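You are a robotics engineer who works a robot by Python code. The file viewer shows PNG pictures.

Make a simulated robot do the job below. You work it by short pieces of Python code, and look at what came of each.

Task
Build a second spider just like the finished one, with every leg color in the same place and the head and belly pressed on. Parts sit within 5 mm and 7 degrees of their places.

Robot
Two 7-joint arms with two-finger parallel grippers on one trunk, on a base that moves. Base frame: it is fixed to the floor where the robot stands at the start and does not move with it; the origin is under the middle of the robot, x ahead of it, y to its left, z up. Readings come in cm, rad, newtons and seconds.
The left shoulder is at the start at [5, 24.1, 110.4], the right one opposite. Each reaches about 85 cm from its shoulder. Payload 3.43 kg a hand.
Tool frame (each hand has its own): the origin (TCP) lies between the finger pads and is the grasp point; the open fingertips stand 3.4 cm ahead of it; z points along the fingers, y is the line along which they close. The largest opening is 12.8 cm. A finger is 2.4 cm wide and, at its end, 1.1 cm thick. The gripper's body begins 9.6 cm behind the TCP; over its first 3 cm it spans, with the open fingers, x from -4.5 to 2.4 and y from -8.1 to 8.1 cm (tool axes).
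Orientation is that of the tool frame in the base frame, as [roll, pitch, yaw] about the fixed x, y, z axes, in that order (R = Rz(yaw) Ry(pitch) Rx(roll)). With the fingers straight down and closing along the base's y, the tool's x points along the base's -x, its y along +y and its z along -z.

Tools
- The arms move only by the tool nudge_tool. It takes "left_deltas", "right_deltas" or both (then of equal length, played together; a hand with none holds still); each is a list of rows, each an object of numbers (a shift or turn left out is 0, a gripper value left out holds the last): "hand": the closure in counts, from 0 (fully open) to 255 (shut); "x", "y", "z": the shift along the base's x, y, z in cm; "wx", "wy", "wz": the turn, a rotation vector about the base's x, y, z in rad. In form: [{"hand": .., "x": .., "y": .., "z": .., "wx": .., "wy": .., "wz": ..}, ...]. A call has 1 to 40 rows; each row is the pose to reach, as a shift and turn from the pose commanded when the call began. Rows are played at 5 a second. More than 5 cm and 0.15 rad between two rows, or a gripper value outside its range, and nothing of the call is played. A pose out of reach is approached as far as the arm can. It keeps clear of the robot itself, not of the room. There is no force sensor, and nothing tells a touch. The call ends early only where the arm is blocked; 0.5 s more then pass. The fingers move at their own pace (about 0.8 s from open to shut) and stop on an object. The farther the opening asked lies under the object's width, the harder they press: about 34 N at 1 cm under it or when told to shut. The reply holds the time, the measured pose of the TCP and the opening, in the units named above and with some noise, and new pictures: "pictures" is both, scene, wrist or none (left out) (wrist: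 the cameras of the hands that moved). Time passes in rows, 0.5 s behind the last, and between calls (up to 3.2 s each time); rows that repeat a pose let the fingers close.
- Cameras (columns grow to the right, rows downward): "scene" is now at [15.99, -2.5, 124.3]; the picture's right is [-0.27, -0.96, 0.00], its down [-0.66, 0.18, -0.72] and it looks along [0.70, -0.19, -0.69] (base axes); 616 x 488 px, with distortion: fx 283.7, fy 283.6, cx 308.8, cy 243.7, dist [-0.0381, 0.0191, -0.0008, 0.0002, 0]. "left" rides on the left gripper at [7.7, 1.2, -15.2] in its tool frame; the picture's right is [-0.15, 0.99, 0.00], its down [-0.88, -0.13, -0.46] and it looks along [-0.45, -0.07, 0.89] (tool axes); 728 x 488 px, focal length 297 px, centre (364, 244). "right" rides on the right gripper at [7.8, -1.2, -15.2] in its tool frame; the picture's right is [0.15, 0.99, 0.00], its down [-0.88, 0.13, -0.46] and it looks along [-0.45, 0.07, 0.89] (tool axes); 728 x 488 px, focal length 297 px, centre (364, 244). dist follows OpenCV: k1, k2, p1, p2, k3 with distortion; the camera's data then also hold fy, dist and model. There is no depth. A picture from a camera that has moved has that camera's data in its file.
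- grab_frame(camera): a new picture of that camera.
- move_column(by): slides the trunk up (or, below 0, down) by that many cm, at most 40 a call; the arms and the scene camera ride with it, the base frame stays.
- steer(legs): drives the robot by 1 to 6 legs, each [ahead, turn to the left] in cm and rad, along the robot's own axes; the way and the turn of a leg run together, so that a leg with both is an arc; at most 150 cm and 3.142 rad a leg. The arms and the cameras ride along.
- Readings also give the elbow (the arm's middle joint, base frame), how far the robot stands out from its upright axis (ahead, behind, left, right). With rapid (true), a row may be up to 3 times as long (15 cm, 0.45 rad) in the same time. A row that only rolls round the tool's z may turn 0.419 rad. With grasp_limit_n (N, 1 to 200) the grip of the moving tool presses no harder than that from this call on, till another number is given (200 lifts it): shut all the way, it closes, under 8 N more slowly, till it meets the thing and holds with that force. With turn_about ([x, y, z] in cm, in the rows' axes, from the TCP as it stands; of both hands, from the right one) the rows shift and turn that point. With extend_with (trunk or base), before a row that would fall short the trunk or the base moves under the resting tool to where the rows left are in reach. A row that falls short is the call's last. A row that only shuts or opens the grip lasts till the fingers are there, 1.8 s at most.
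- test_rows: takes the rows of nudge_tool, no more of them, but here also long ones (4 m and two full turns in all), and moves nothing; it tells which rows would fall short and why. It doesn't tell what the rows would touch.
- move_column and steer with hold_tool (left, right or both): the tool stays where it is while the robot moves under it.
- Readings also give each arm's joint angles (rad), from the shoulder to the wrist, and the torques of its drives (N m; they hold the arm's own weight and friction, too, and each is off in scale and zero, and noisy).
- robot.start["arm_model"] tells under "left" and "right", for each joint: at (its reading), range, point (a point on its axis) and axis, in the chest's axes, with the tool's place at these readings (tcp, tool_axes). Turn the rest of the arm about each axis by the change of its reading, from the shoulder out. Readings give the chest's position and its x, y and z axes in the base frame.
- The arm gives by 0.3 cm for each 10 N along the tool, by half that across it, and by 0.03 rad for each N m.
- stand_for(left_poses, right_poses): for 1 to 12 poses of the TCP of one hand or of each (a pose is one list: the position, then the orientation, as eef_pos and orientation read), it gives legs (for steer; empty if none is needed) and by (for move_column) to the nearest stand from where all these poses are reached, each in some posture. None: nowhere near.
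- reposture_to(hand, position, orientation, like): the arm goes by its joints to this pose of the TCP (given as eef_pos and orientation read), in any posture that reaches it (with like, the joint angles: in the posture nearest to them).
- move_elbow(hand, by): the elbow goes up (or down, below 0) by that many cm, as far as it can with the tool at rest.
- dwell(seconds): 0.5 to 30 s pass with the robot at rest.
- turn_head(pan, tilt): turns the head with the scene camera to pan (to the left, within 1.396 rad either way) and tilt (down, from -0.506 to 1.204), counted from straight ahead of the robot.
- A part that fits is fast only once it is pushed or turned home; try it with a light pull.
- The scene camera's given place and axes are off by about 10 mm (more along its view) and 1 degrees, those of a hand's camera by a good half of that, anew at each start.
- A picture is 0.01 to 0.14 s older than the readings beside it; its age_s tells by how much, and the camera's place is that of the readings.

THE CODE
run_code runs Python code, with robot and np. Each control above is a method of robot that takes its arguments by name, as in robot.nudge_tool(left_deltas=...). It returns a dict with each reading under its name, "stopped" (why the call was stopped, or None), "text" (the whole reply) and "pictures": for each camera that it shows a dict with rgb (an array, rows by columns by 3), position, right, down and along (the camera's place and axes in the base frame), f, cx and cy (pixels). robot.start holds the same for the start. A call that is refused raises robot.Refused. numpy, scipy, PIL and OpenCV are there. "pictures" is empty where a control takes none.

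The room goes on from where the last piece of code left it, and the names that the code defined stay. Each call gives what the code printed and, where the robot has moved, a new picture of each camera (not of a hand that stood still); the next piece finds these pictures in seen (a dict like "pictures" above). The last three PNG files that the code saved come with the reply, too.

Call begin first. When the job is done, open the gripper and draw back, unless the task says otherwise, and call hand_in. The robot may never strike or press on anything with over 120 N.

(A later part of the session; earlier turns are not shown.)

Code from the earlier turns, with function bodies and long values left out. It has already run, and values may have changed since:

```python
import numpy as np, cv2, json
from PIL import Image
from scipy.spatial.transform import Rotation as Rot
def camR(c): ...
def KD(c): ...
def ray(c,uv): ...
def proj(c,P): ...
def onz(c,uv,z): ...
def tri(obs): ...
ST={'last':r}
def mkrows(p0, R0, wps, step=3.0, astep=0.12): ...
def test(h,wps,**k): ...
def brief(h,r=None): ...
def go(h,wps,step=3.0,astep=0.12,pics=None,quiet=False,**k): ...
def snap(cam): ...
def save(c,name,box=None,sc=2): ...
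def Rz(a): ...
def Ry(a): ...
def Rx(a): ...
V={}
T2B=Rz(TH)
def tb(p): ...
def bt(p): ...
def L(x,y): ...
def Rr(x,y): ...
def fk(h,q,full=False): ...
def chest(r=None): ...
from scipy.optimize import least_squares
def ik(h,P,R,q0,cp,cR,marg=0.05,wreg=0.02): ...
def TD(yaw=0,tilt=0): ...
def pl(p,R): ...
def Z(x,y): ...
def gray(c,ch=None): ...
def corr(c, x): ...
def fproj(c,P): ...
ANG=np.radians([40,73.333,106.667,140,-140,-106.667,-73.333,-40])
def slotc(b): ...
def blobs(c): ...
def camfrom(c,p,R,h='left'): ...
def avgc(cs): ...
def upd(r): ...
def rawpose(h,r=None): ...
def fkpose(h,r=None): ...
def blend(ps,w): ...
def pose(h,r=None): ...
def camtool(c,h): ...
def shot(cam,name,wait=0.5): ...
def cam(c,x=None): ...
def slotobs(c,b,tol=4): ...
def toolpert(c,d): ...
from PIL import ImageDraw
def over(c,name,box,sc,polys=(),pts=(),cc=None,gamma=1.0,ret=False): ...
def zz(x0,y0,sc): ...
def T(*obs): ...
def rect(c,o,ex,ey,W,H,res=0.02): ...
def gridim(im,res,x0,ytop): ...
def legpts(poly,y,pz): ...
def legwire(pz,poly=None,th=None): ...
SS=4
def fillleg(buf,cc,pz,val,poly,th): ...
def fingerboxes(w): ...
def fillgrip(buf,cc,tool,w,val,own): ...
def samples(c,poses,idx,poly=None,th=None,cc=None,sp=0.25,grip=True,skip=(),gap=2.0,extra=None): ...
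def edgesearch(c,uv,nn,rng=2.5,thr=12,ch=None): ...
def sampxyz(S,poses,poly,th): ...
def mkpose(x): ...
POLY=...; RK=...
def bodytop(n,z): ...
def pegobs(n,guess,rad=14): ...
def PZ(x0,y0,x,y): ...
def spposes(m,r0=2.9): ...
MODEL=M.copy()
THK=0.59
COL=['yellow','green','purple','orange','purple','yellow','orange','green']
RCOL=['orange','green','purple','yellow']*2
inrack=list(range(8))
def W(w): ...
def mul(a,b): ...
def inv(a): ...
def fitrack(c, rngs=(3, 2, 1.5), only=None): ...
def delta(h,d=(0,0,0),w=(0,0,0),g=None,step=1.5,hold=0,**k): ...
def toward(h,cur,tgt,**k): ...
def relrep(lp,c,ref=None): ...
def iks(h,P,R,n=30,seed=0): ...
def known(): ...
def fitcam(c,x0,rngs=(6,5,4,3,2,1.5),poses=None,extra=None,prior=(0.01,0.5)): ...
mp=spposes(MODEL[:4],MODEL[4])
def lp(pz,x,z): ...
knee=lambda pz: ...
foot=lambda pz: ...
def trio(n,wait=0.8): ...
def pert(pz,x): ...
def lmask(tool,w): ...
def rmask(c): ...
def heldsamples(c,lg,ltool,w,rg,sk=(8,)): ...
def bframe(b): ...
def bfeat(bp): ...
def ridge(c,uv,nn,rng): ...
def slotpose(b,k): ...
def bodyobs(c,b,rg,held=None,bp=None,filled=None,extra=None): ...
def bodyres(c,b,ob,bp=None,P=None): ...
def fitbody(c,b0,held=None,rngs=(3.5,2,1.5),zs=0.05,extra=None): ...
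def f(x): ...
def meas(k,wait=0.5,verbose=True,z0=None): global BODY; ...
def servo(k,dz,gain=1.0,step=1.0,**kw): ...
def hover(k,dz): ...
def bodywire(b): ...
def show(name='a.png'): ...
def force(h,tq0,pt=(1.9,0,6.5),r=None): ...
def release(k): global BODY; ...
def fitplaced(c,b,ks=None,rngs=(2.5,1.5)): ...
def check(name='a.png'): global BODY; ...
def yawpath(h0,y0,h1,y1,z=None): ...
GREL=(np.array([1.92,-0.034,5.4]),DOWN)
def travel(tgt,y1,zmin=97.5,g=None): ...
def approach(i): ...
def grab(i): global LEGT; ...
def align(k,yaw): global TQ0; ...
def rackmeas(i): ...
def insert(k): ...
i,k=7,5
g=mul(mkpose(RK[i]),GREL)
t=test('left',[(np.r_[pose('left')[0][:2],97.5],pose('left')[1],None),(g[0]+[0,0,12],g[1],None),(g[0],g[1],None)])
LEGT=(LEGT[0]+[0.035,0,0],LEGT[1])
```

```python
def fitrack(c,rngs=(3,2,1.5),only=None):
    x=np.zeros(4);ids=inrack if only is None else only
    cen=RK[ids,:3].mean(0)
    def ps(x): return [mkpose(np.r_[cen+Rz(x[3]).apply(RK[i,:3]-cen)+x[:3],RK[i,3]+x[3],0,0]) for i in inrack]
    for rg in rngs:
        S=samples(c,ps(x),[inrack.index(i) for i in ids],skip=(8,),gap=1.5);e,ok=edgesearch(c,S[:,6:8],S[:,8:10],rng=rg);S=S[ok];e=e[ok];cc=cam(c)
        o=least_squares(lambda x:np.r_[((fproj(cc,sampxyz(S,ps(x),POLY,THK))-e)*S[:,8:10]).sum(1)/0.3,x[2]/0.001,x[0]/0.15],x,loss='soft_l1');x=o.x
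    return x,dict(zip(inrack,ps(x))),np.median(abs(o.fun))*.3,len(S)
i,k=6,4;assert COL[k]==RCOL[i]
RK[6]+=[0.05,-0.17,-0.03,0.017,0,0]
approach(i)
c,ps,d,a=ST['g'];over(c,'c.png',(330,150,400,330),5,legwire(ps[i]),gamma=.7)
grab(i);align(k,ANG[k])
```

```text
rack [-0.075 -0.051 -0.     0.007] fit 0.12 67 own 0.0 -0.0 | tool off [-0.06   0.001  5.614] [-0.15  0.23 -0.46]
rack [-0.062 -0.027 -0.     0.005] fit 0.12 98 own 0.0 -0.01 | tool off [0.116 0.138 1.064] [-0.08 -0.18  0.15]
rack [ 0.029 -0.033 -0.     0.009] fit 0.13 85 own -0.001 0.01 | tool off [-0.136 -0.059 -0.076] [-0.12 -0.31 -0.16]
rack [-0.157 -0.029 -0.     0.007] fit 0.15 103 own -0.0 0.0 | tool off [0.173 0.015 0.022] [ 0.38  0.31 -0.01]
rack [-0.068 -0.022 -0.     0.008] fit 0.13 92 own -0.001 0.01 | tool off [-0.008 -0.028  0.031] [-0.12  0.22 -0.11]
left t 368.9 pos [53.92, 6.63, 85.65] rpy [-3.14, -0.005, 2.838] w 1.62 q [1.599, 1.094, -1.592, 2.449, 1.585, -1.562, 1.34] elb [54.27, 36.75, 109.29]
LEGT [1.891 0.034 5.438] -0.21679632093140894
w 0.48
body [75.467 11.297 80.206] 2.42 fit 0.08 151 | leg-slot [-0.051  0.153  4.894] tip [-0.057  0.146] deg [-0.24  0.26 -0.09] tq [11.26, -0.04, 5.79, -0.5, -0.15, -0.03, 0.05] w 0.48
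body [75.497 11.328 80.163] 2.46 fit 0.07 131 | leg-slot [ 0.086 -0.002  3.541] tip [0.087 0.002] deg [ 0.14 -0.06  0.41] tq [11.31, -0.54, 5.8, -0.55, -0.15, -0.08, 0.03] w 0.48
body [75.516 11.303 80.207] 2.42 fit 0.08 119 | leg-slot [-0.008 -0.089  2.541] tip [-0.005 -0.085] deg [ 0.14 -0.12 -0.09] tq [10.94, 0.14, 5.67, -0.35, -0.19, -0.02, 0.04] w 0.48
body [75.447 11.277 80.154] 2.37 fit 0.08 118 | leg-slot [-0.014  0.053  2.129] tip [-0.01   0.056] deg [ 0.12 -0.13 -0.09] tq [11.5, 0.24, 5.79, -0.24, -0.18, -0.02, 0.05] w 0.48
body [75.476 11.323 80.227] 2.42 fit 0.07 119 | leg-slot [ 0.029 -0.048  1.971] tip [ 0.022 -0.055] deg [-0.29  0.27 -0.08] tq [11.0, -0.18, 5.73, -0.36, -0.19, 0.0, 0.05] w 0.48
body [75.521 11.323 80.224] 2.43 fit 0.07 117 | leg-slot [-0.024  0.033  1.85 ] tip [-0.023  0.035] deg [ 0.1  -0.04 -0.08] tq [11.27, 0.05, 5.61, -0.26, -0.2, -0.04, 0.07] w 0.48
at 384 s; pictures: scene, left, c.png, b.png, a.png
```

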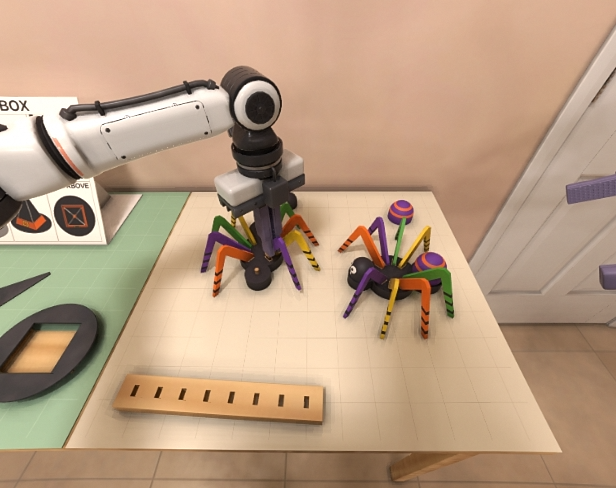

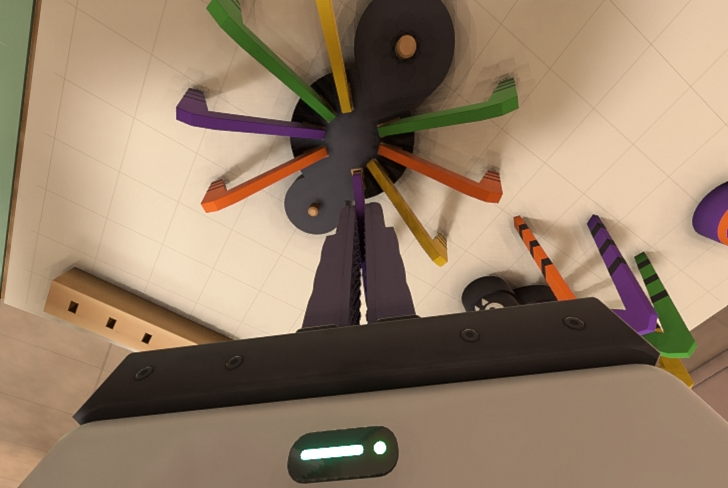

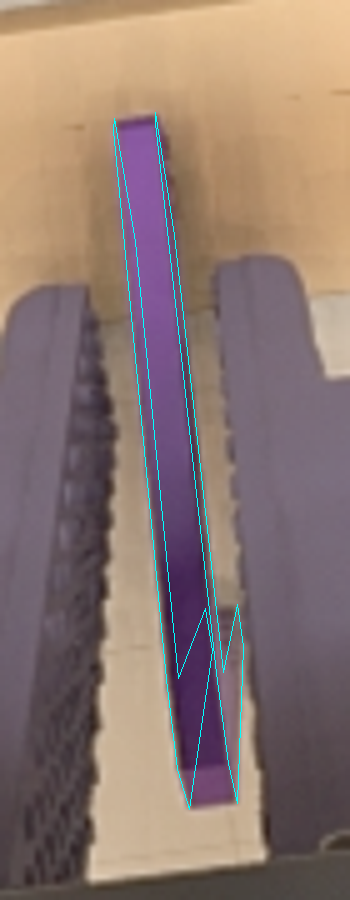

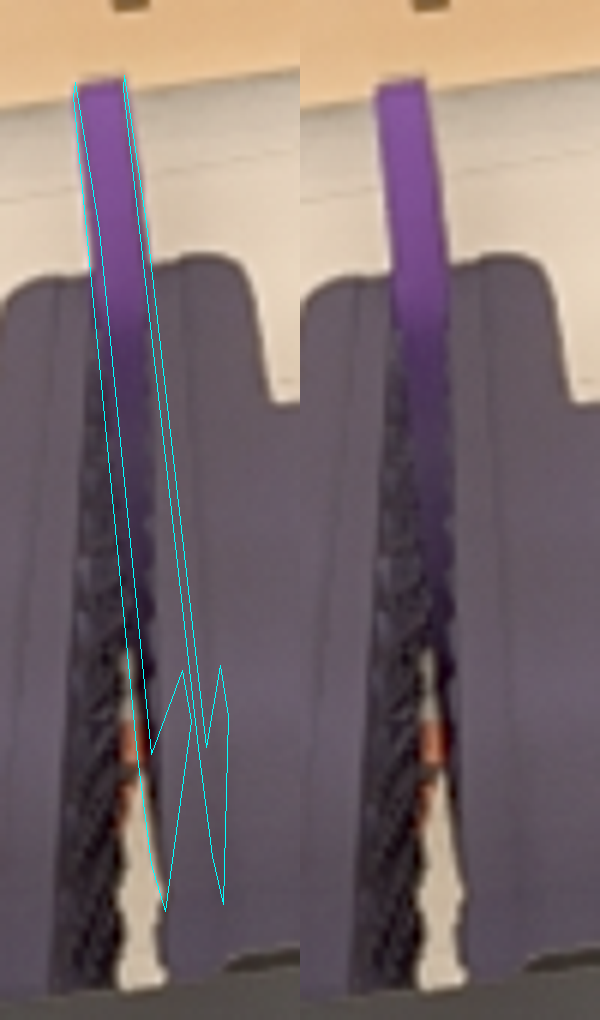

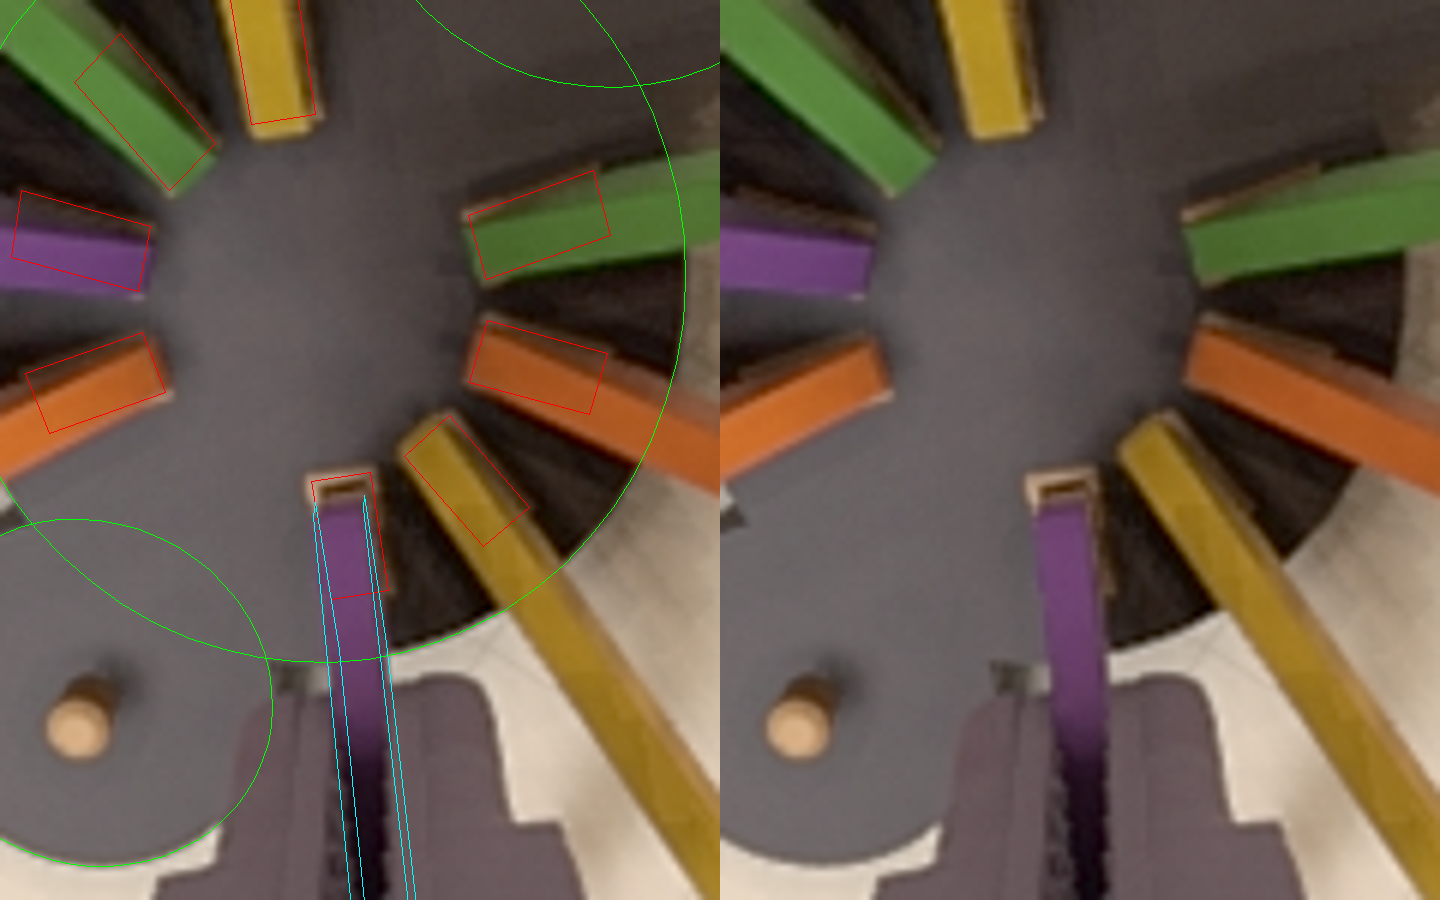

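```python
if insert(k): c=release(k)
```

```text
body [75.496 11.324 80.208] 2.36 fit 0.06 108 | leg-slot [-0.037 -0.029  1.142] tip [-0.03  -0.024] deg [ 0.18 -0.25 -0.03] tq [11.22, 0.74, 5.67, -0.53, -0.56, -0.32, 0.07] w 0.48
  F [-0.5 -1.4 -0.4]
body [75.597 11.432 80.214] 2.34 fit 0.08 106 | leg-slot [-0.033 -0.027  0.603] tip [-0.03  -0.023] deg [ 0.13 -0.15  0.12] tq [11.1, -0.27, 5.55, -0.38, -0.32, -0.22, 0.06] w 0.48
  F [ 0.  -0.6 -0. ]
body [75.586 11.397 80.22 ] 2.13 fit 0.08 104 | leg-slot [-0.031 -0.026  0.183] tip [-0.029 -0.022] deg [ 0.15 -0.09  0.22] tq [11.14, 0.47, 5.61, -0.02, -0.12, -0.16, 0.06] w 0.48
  F [ 0.5 -0.3 -0.2]
body [75.597 11.376 80.217] 2.14 fit 0.08 103 | leg-slot [-0.027 -0.021 -0.061] tip [-0.027 -0.017] deg [0.15 0.01 0.25] tq [9.15, -0.47, 4.53, -0.29, -0.31, 0.29, 0.04] w 0.48
  F [-1.   0.6  4.8]
body [75.553 11.406 80.284] 1.87 fit 0.06 104 | leg-slot [-0.032 -0.024 -0.053] tip [-0.029 -0.019] deg [ 0.2  -0.15  0.38] tq [10.81, 0.94, 5.42, -0.5, -0.43, -0.52, 0.09] w 0.48
  F [ 0.2 -1.8 -0. ]
body [75.494 11.47  80.279] 1.8 fit 0.07 154 w 1.38
  leg 3 orange [ 0.003  0.002 -0.018] [ 0.3 -0.1  0.9] 87
  leg 2 purple [-0.007  0.029 -0.007] [ 0.3 -0.1  1.1] 108
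  leg 1 green [ 0.005 -0.021  0.024] [0.3 0.  0.2] 121
  leg 0 yellow [-0.016  0.055  0.023] [0.8 0.7 0.2] 95
  leg 7 green [0.025 0.024 0.1  ] [-0.2 -0.1 -1. ] 103
  leg 6 orange [0.032 0.026 0.035] [-0.3 -0.1  0.3] 94
  leg 5 yellow [ 0.001 -0.054 -0.004] [-0.5 -0.1  1. ] 83
  leg 4 purple [-0.01  -0.045 -0.012] [-0.2 -0.2  1. ] 62
at 394 s; pictures: scene, left, a.png
```

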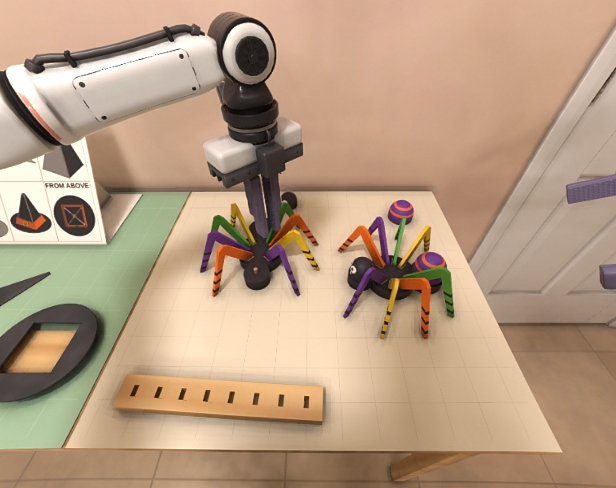

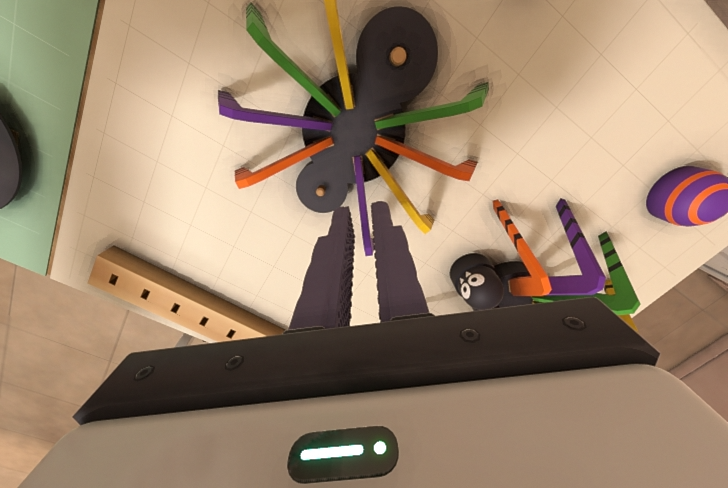

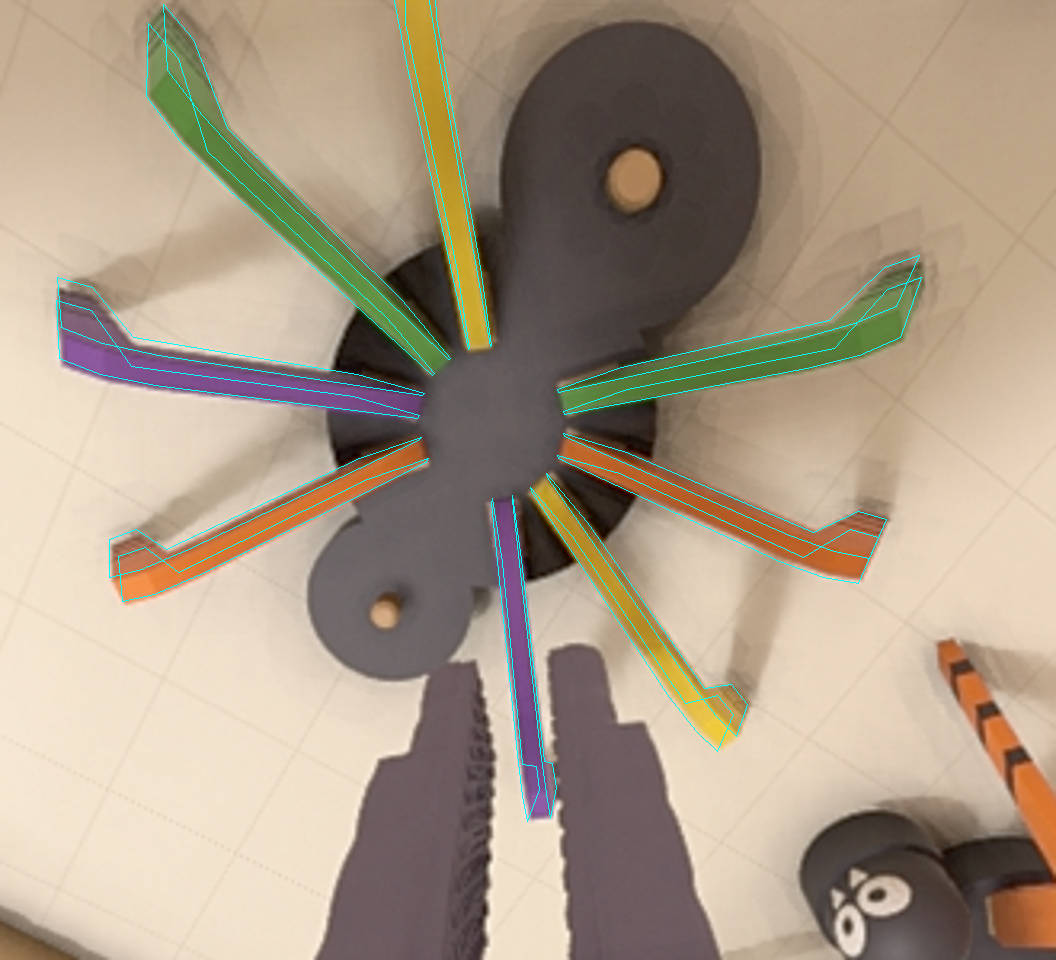

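```python
LEFTV=[n for n in V if V[n].get('cam')=='left' and 'tool' in V[n]]
def crops(P,names_,rad=45,sc=3,polys=lambda c:(),gamma=.6,cols=5):
    ims=[]
    for n in names_:
        c=V[n];uv=fproj(cam(c),P).astype(int);H,Wd=c['rgb'].shape[:2]
        x0=int(np.clip(uv[0]-rad,0,Wd-2*rad));y0=int(np.clip(uv[1]-rad,0,H-2*rad))
        im=over(c,'',(x0,y0,x0+2*rad,y0+2*rad),sc,polys(c),gamma=gamma,ret=True);I=Image.fromarray(im);ImageDraw.Draw(I).text((3,3),'%s %d %d'%(n,x0,y0),fill=(0,0,255));ims.append(np.array(I))
    while len(ims)%cols: ims.append(ims[0]*0)
    return np.vstack([np.hstack(ims[i:i+cols]) for i in range(0,len(ims),cols)])
def visible(P,mg=32,minsep=3.0):
    out=[]
    for n in LEFTV:
        c=V[n];cc=cam(c);d=np.array(P)-cc['position']
        if d@cc['along']<5: continue
        uv=fproj(cc,P)
        if not(mg<uv[0]<728-mg and mg<uv[1]<350-0.115*(uv[0]-100)-mg): continue
        buf=np.zeros((488*SS,728*SS),np.uint8);fillgrip(buf,cc,c['tool'],c['rd']['left_gripper_width'] if 'rd' in c else 12.8,255,'left')
        x,y=(uv*SS).astype(int);m=int(mg*SS*.8)
        if buf[max(0,y-m):y+m,max(0,x-m):x+m].max()>0: continue
        if all(np.linalg.norm(cc['position']-cam(o_)['position'])>minsep for o_ in out): out.append(n)
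    return out
HP=tb([92,5.5,79.5]);hv=visible(HP);print(hv)
BPp=tb([88,-21,80]);bv_=visible(BPp,mg=25);print(bv_)
save(crops(HP,hv[:15]),'a.png',sc=1);save(crops(BPp,bv_[:10]),'b.png',sc=1)
```

```text
['b75', 'b250', 'c1', 'c3', 'c5', 'c6', 'c9', 'o2l', 'o4l', 'o5l', 'm45', 'm96', 'm120']
['c3', 'c7', 'c9', 'o3l', 'o4l', 'm141']
at 394 s; pictures: a.png, b.png
```

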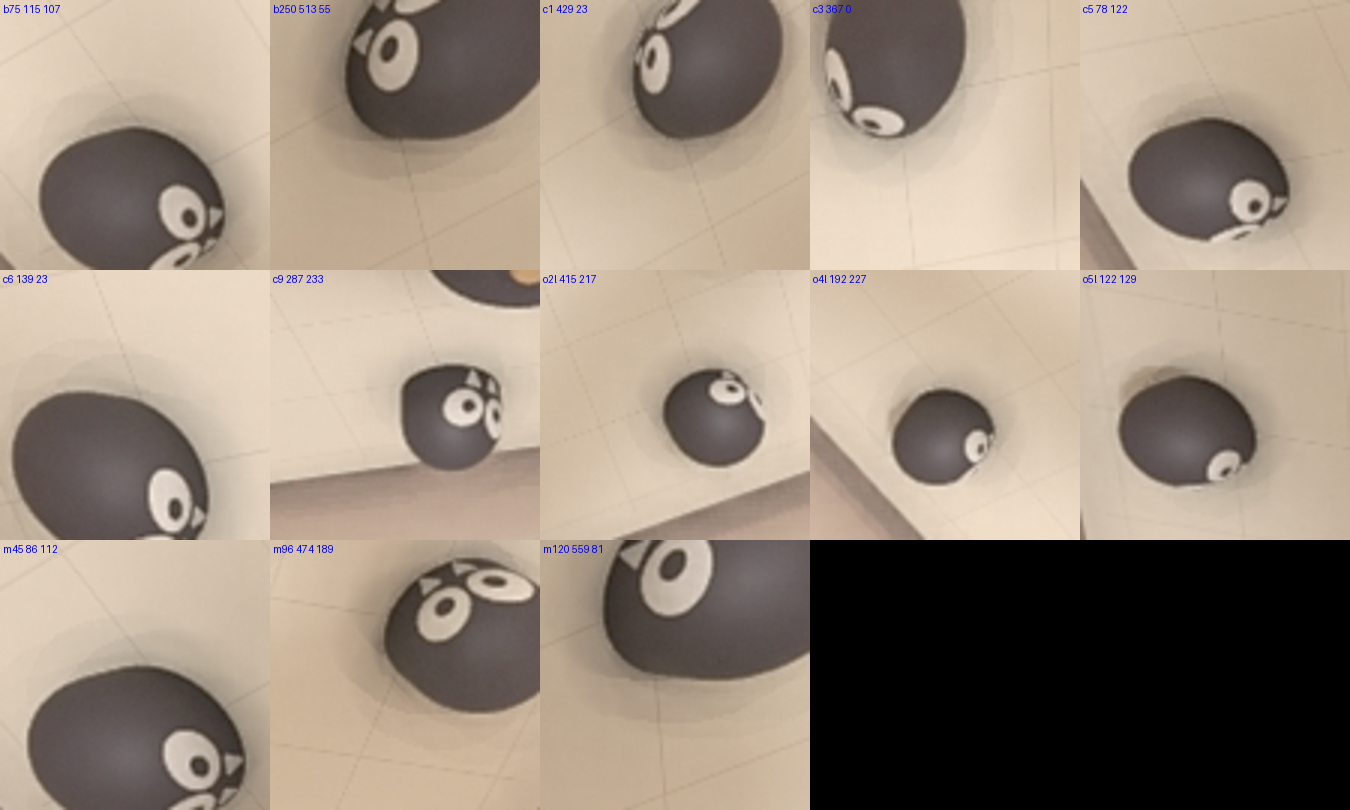

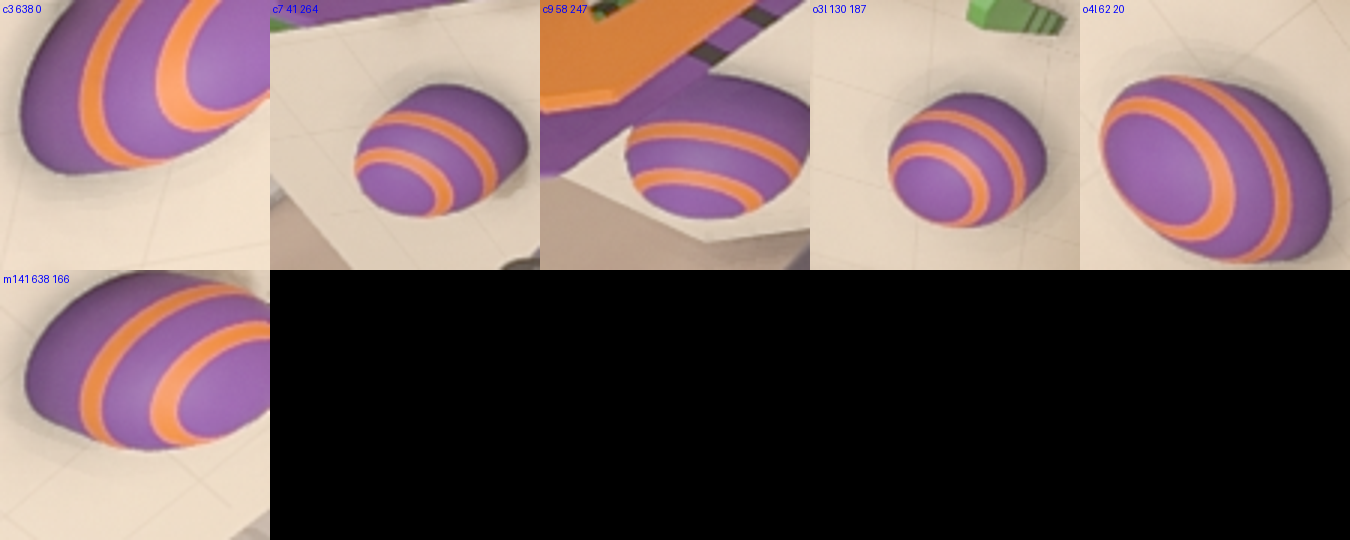

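```python
def domepts(sh,na=72):
    R,h1,h2=sh;a=np.linspace(0,2*np.pi,na,endpoint=False);t=np.linspace(0,np.pi/2,16)
    rz=np.r_[[[R,0]],np.c_[R*np.cos(t),h1+h2*np.sin(t)]]
    return np.stack([rz[:,0,None]*np.cos(a),rz[:,0,None]*np.sin(a),rz[:,1,None]+0*a],-1).reshape(-1,3)
def domehull(cc,pz,sh):
    uv=fproj(cc,pz[0]+pz[1].apply(domepts(sh)));idx=cv2.convexHull(uv.astype(np.float32),returnPoints=False).ravel();return uv,idx
def domewire(c,pz,sh):
    uv,idx=domehull(cam(c),pz,sh);P=pz[0]+pz[1].apply(domepts(sh))[np.r_[idx,idx[0]]];return [P]
def occl(c,legs=(),extra=None,dil=7):
    H,Wd=c['rgb'].shape[:2];buf=np.zeros((H*SS,Wd*SS),np.uint8);cc=cam(c)
    for pz in legs: fillleg(buf,cc,pz,255,POLY,THK)
    if c['cam']!='scene': fillgrip(buf,cc,c['tool'],c['rd'][c['cam']+'_gripper_width'] if 'rd' in c else 12.8,255,c['cam'])
    if extra: extra(buf,cc)
    return cv2.dilate(buf[::SS,::SS],np.ones((dil,dil),np.uint8))>0
def domeobs(c,pz,sh,rg,mask=None,nd=72,thr=20):
    cc=cam(c);uv=fproj(cc,pz[0]+pz[1].apply(domepts(sh)));a=np.linspace(0,2*np.pi,nd,endpoint=False);nn=np.c_[np.cos(a),np.sin(a)]
    sp=uv@nn.T;w=np.exp((sp-sp.max(0))/0.03);pt=(w.T@uv)/w.sum(0)[:,None]
    e,ok=edgesearch(c,pt,nn,rg,thr=thr);H,Wd=c['rgb'].shape[:2];q=np.round(pt).astype(int)
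    ok&=(q[:,0]>4)&(q[:,0]<Wd-5)&(q[:,1]>4)&(q[:,1]<H-5)
    if mask is not None: ok[ok]&=~mask[q[ok,1],q[ok,0]]
    return e[ok],nn[ok]
def domeres(c,pz,sh,ob):
    uv=fproj(cam(c),pz[0]+pz[1].apply(domepts(sh)));return (uv@ob[1].T).max(0)-(ob[0]*ob[1]).sum(1)
I3=Rot.identity()
def fitdome(vs,x0,rngs=(8,5,3,2,1.5),legs=(),free=(0,1,2,3,4,5)):
    x=np.array(x0,float);ms=[occl(V[n],legs) for n in vs];free=list(free)
    for rg in rngs:
        obs=[domeobs(V[n],(tb(x[:3]),I3),x[3:],rg,m) for n,m in zip(vs,ms)]
        def f(y):
            z=x.copy();z[free]=y;return np.concatenate([domeres(V[n],(tb(z[:3]),I3),z[3:],ob)/0.6 for n,ob in zip(vs,obs) if len(ob[0])])
        o=least_squares(f,x[free],loss='cauchy');x[free]=o.x
    return x,np.median(abs(o.fun))*.6
def CZ(x0,y0,x,y): return (x0+(x%270)/3,y0+(y%270)/3)
h0=T(('c5',CZ(78,122,1208,180)),('c9',CZ(287,233,452,415)),('o2l',CZ(415,217,714,417)),('o4l',CZ(192,227,942,437)),('o5l',CZ(122,129,1187,430)));print(h0)
b0=T(('c7',CZ(41,264,440,150)),('o3l',CZ(130,187,967,160)),('o4l',CZ(62,20,1215,168)));print(b0)
HEAD,e=fitdome(hv,[*h0[0][:2],77.9,2.2,2,2.2]);print(HEAD,e)
BELLY,e=fitdome(bv_,[*b0[0][:2],77.9,3,2,3],legs=mp);print(BELLY,e)
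save(crops(tb(HEAD[:3]+[0,0,2]),hv[:15],polys=lambda c:domewire(c,(tb(HEAD[:3]),I3),HEAD[3:])),'a.png',sc=1)
save(crops(tb(BELLY[:3]+[0,0,2]),bv_,polys=lambda c:domewire(c,(tb(BELLY[:3]),I3),BELLY[3:])),'b.png',sc=1)
```

```text
(array([93.515,  7.01 , 79.199]), [array([-0.4,  0.5]), array([-0.7, -0.8]), array([-0.5,  0.1]), array([0. , 0.1]), array([-0.4,  0.8])])
(array([ 89.189, -20.39 ,  79.505]), [array([ 0.1, -0.7]), array([-1.2, -0.1]), array([0.4, 1.5])])
[93.667  7.031 77.931  2.16   1.434  2.128] 0.3793885307590302
[ 89.192 -20.324  78.101   2.885   1.403   3.173] 0.31031520301552007
at 394 s; pictures: a.png, b.png
```

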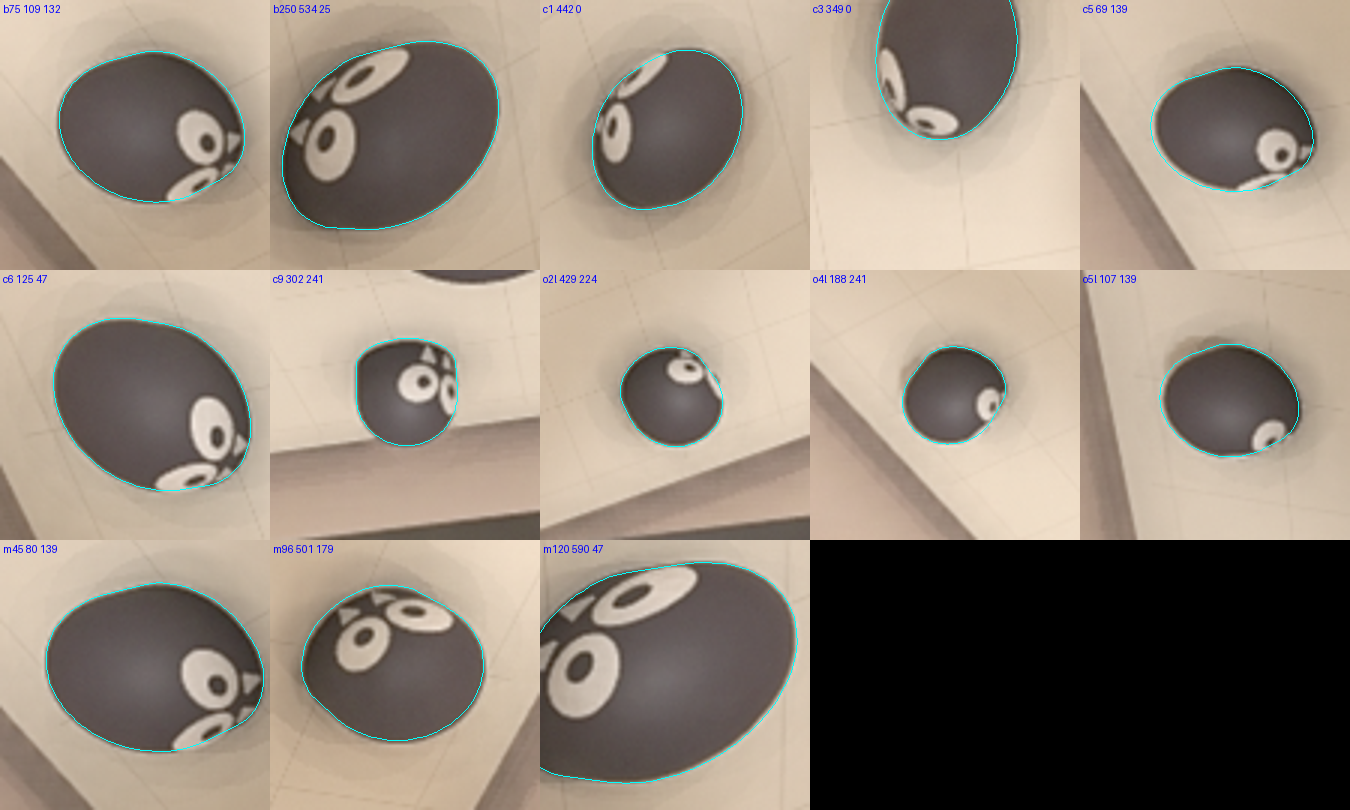

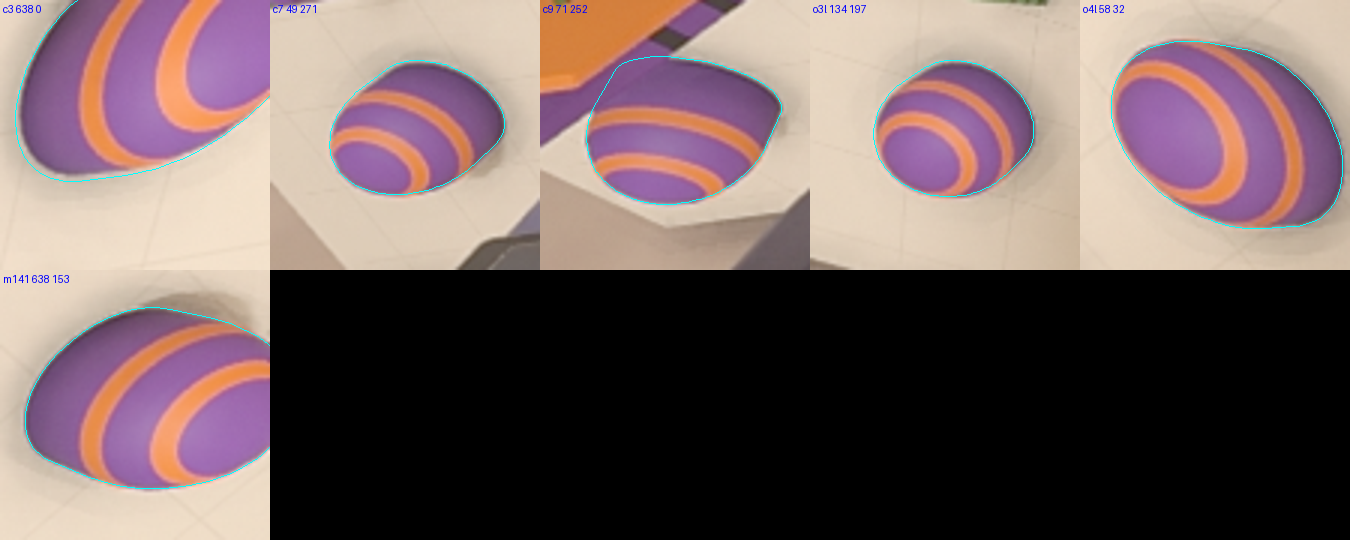

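```python
HSH=np.array([2.18,1.42,2.16]);BSH=np.array([2.95,1.5,3.1])
def unwrap(c,pz,sh,az0,span=70,res=0.25):
    R,h1,h2=sh;az=np.radians(az0+np.arange(-span,span,res));s_=np.arange(h1+R*1.3,0,-np.radians(res)*R)
    t=np.maximum(s_-h1,0)/R;r=R*np.cos(t);z=np.minimum(s_,h1)+h2*np.sin(t)
    P=np.stack([r[:,None]*np.cos(az),r[:,None]*np.sin(az),z[:,None]+0*az],-1);N=np.stack([np.cos(t)[:,None]*np.cos(az),np.cos(t)[:,None]*np.sin(az),np.sin(t)[:,None]+0*az],-1)
    Pw=pz[0]+pz[1].apply(P.reshape(-1,3));cc=cam(c);uv=fproj(cc,Pw).reshape(*P.shape[:2],2).astype(np.float32)
    d=cc['position']-Pw;vis=((pz[1].apply(N.reshape(-1,3))*d).sum(1)/np.linalg.norm(d,axis=1)).reshape(P.shape[:2])
    im=cv2.remap(c['rgb'],uv[...,0],uv[...,1],cv2.INTER_CUBIC);im[vis<0.1]=(0,0,90);return im,vis
def eyeaz(c,pz,sh,az0):
    im,vis=unwrap(c,pz,sh,az0);g=im[...,1].astype(float);th=(np.percentile(g,97)+np.percentile(g[vis>.1],30))/2
    m=(g>th).astype(np.uint8);cs_,_=cv2.findContours(m,cv2.RETR_EXTERNAL,cv2.CHAIN_APPROX_NONE);cs_=sorted(cs_,key=lambda k:-cv2.contourArea(k))[:2]
    az=[az0-70+0.25*cv2.moments(k)['m10']/cv2.moments(k)['m00'] for k in cs_]
    I=im.copy();cv2.line(I,(280,0),(280,I.shape[0]),(0,255,255),1);return np.sort(az),[cv2.contourArea(k) for k in cs_],I
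ims=[]
for n in ['b75','b250','m45','m96','m120','c6']:
    x,e=fitdome([n],np.r_[HEAD[:3],HSH],rngs=(3,2,1.5),free=(0,1));a,ar,I=eyeaz(V[n],(tb(x[:3]),T2B),HSH,135);print(n,x[:2],a,a.mean(),ar);ims.append(I)
mb=bframe(MODEL[:4]);MH=np.r_[bt(mb[0]+mb[1].apply([-6,0,0]))[:2],80.29];print('model head',MH,np.degrees(MODEL[3])+180)
mhv=[n for n in visible(tb(MH+[0,0,2]),mg=30,minsep=5) if bt(cam(n)['position'])[1]>3];print(mhv)
MHD,e=fitdome(mhv,np.r_[MH,HSH],rngs=(3,2,1.5),legs=mp,free=(0,1,2));print(MHD,e)
for n in mhv[:6]:
    a,ar,I=eyeaz(V[n],(tb(MHD[:3]),T2B),HSH,91);print(n,a,a.mean(),ar);ims.append(I)
while len(ims)%4: ims.append(ims[0]*0)
save(np.vstack([np.hstack(ims[i:i+4]) for i in range(0,len(ims),4)]),'a.png',sc=.6)
save(V['c5'],'b.png',(0,0,300,330),3);save(V['m120'],'c.png',(520,0,728,380),2.5)
```

```text
b75 [93.758  7.025] [107.033 156.26 ] 131.64646340900885 [23404.0, 18031.0]
b250 [93.65   7.043] [106.076 156.362] 131.21906662962806 [25172.0, 22463.0]
m45 [93.72   7.057] [107.023 156.501] 131.76205553736898 [22918.0, 22655.5]
m96 [93.74   6.959] [105.36  156.368] 130.8642125374387 [25499.5, 22036.0]
m120 [93.613  7.072] [106.208 156.483] 131.3451233346295 [24269.0, 22023.0]
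c6 [93.674  7.052] [107.434 156.674] 132.05413435521314 [23505.0, 23205.0]
model head [69.989 -8.865 80.29 ] 91.11704686086462
['b0', 'b180', 'c1', 'c2', 'c4', 'c7', 'c8', 'c9', 'c10', 'k5', 'm77', 'm84']
[69.976 -8.92  80.314  2.18   1.42   2.16 ] 0.41839519879374626
b0 [ 65.259 114.906] 90.08245609407652 [23747.5, 23669.0]
b180 [ 68.213 119.495] 93.85411481107809 [28064.0, 23183.0]
c1 [ 68.462 118.097] 93.27925883038878 [29054.5, 23605.0]
c2 [ 68.223 118.204] 93.21344828435912 [26425.5, 22928.0]
c4 [ 70.509 120.9  ] 95.7047345276753 [26741.0, 22727.5]
c7 [ 66.701 116.026] 91.36369163157089 [24131.0, 23068.0]
at 394 s; pictures: a.png, b.png, c.png
```

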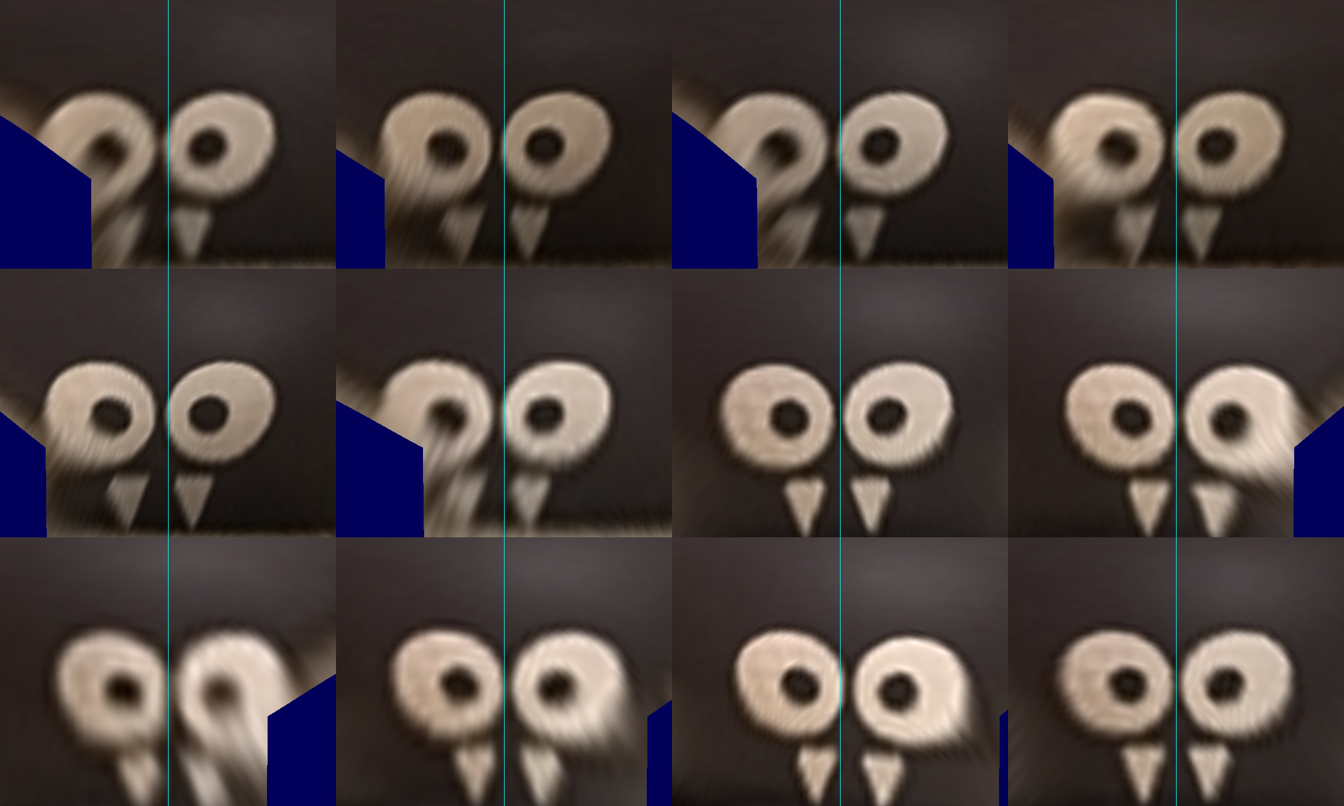

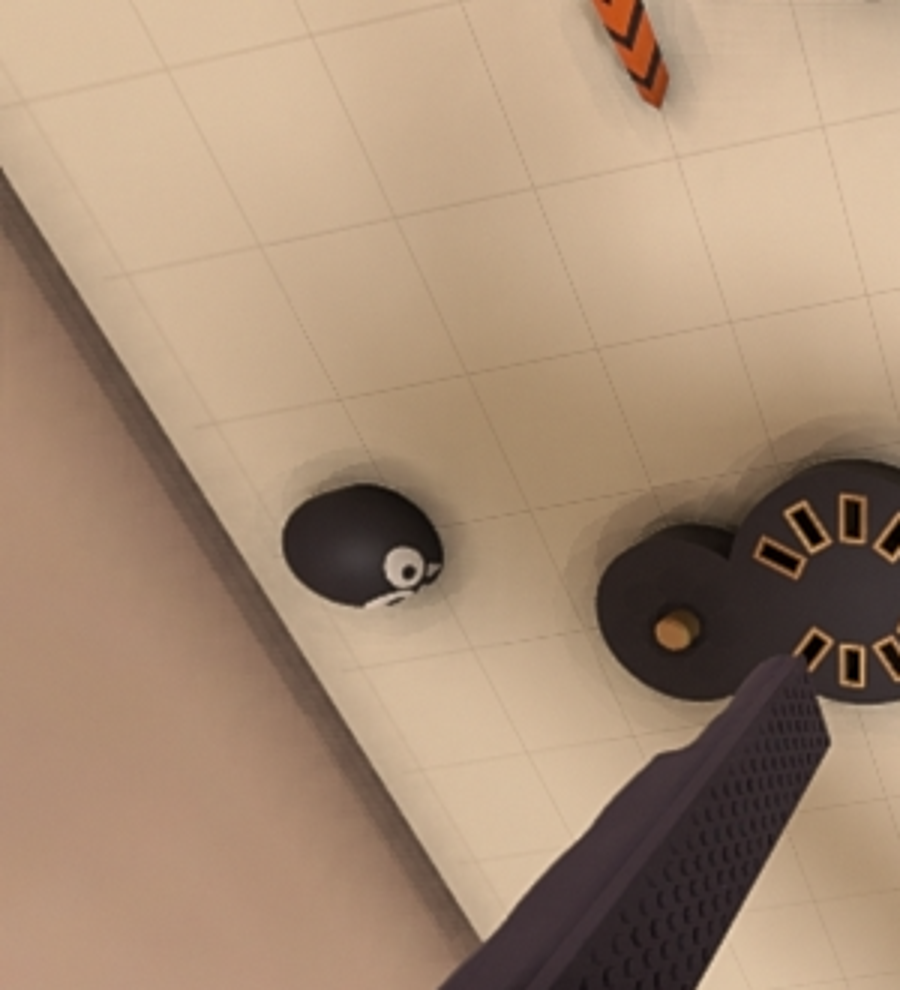

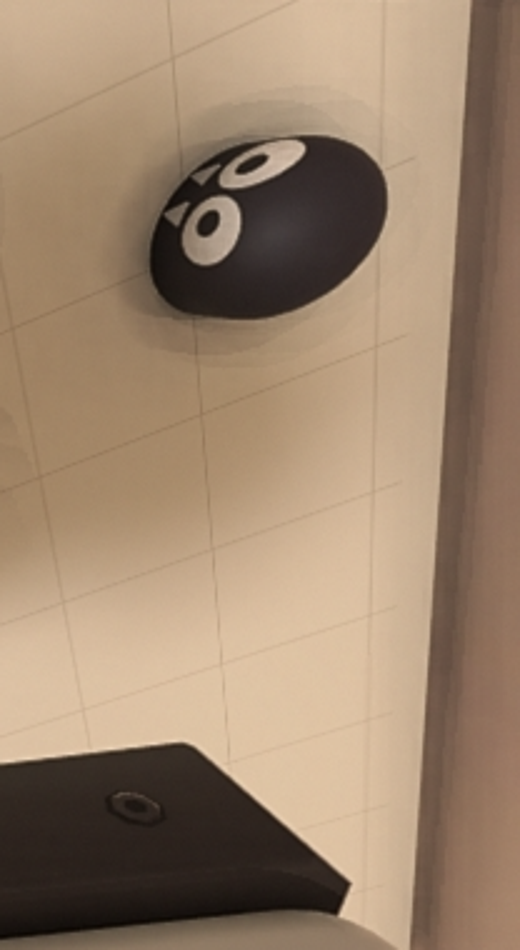

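```python
print('back edge',bt(onz(cam('c5'),[(0,57),(160,313)],77.93)))
cs=shot('scene','s9',0);cc=cam(cs)
print('edges',bt(onz(cc,[(192,191),(431,191),(560,451),(65,447)],77.93)))
print('floor/wall',bt(onz(cc,[(500,324),(550,324),(610,325)],0)))
save(cs,'a.png',(400,150,616,400),4)
print('floor/wall r',bt(onz(cam(dict(V['r2'],cam='right',tool=camtool(V['r2'],'right'))),[(100,193),(200,203),(295,213)],0)))
save(V['o1'],'b.png',(500,0,728,400),2.5)
cr=shot('right','r9',0);save(cr,'c.png',(450,0,728,350),3)
```

```text
back edge [[99.738 -6.307 77.93 ]
 [99.04  26.442 77.93 ]]
edges [[ 99.315  34.116  77.93 ]
 [100.616 -31.437  77.93 ]
 [ 42.533 -32.388  77.93 ]
 [ 41.272  32.865  77.93 ]]
floor/wall [[ 103.902  -89.244    0.   ]
 [ 104.302 -113.377    0.   ]
 [ 104.433 -141.506    0.   ]]
floor/wall r [[ 104.091 -132.703    0.   ]
 [ 102.477  -90.036    0.   ]
 [ 101.132  -48.048    0.   ]]
at 394 s; pictures: a.png, b.png, c.png
```

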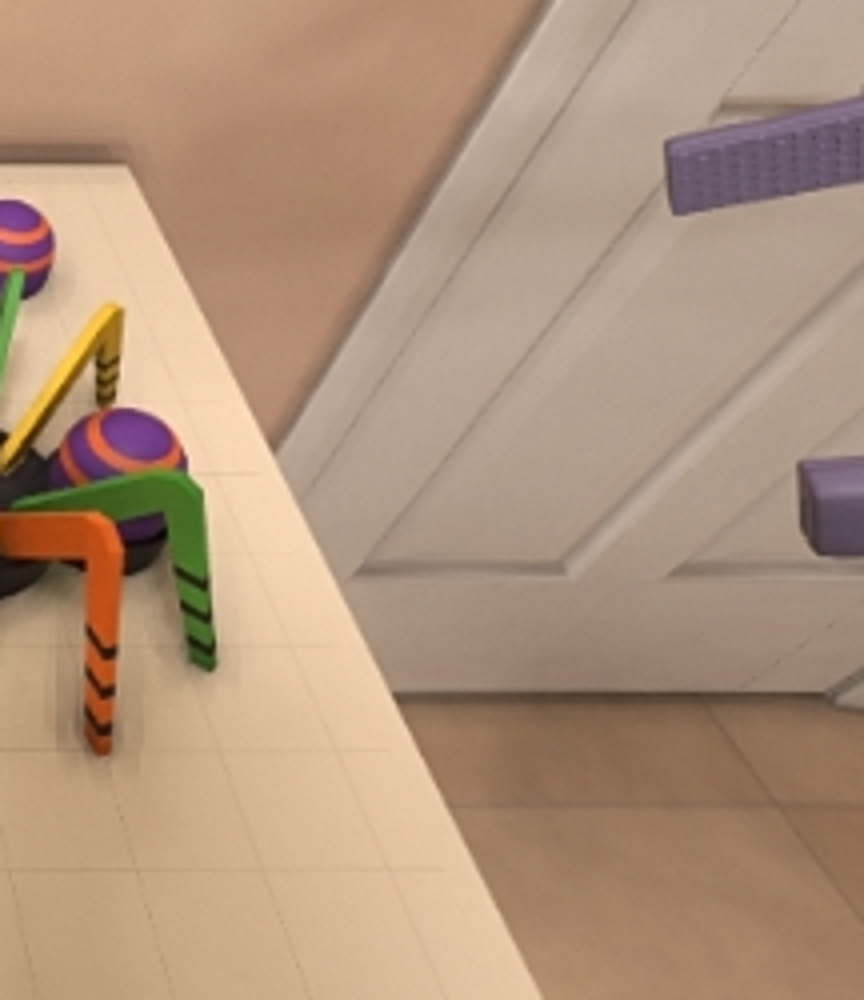

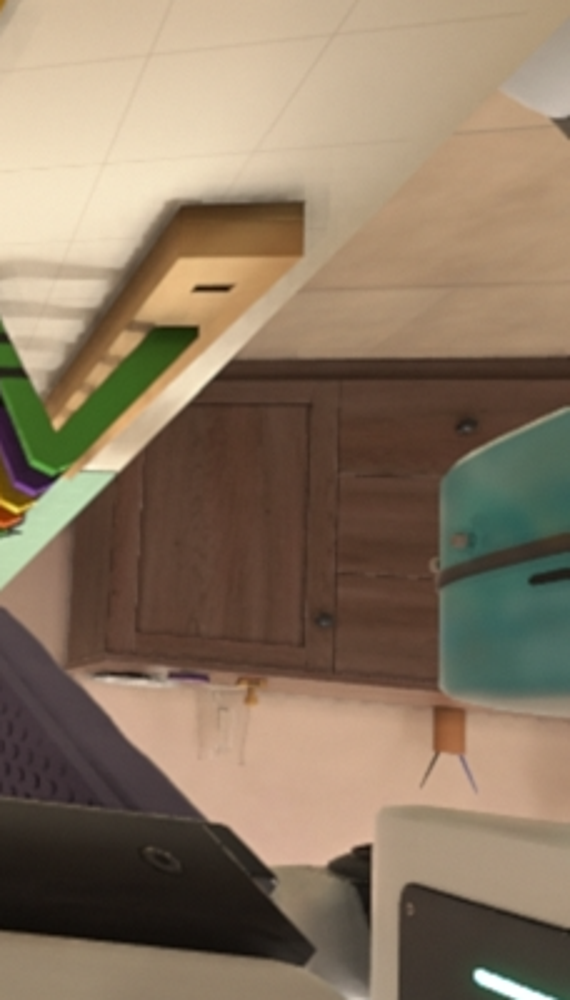

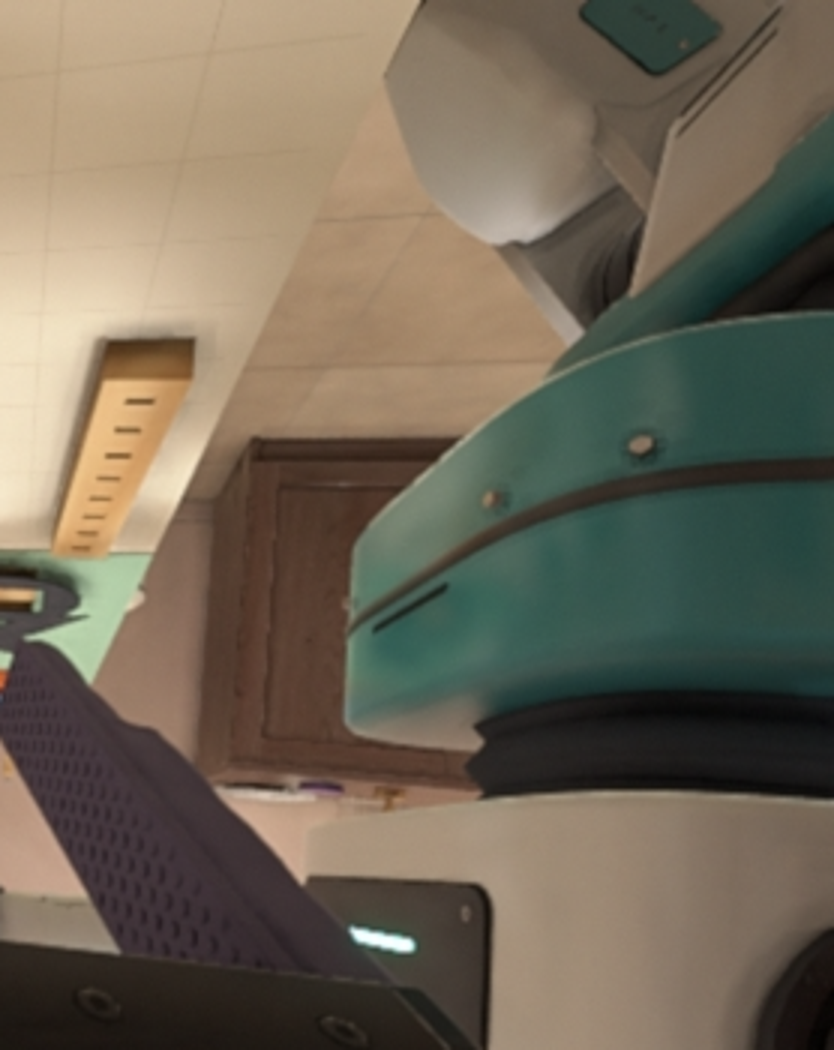

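```python
travel((tb([70,12,100]),TD(np.radians(-15))),np.radians(-15),zmin=99,g=W(7.0))
r=upd(robot.steer(legs=[[5.5,0]]));print(r['stopped'],bt(r['chest position']),r['robot x, y, heading']);brief('left');brief('right')
YH=np.radians(-15);TH_=-np.radians(17)
Rg=TD(YH,TH_)
def tcp_for(center,R,zc,ext): # finger axis through the dome axis at height zc above its base; fingertip ext beyond that point
    return np.array(center)+[0,0,zc]+R.apply([0,0,ext-3.4])
pg=tcp_for(tb(HEAD[:3]),Rg,1.4,0.7)
print(bt(pg),[ (pg+Rg.apply([x,0,3.4]))[2]-77.93 for x in(-1.2,1.2)])
print(test('left',[(pg+[0,0,12]-tb([3,0,0]),Rg,None),(pg+[0,0,6],Rg,None),(pg,Rg,None)]))
for p_ in(pg+[0,0,12]-tb([3,0,0]),pg+[0,0,6],pg): print(ik('left',p_,Rg,np.array(ST['last']['left_joint angles']),*chest()))
```

```text
None [ 26.069  -0.063 109.48 ] [25.35, -7.43, -0.291]
left t 399.8 pos [75.89, -10.14, 99.71] rpy [3.139, -0.003, 2.594] w 7.05 q [1.817, 0.45, -1.487, 1.443, 1.772, -1.791, 0.766] elb [66.66, 17.34, 116.43]
right t 399.8 pos [51.64, -48.77, 103.92] rpy [-3.136, 1.002, -2.208] w 12.82 q [1.087, 1.789, -0.93, 1.953, -0.531, 1.18, 1.993] elb [10.16, -60.12, 112.94]
[92.904  7.235 81.913] [np.float64(1.0827727997468486), np.float64(0.38108070841228425)]
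every row is in reach
(array([ 1.707,  0.233, -1.575,  1.046,  1.515, -1.408,  0.558]), np.float64(2.1703149378253584e-05))
(array([ 1.607,  0.145, -1.612,  0.844,  1.494, -1.298,  0.45 ]), np.float64(0.0002493663086586978))
(array([ 1.508,  0.136, -1.638,  0.824,  1.447, -1.204,  0.455]), np.float64(0.0001525606077448501))
at 400 s; pictures: scene, right, left
```

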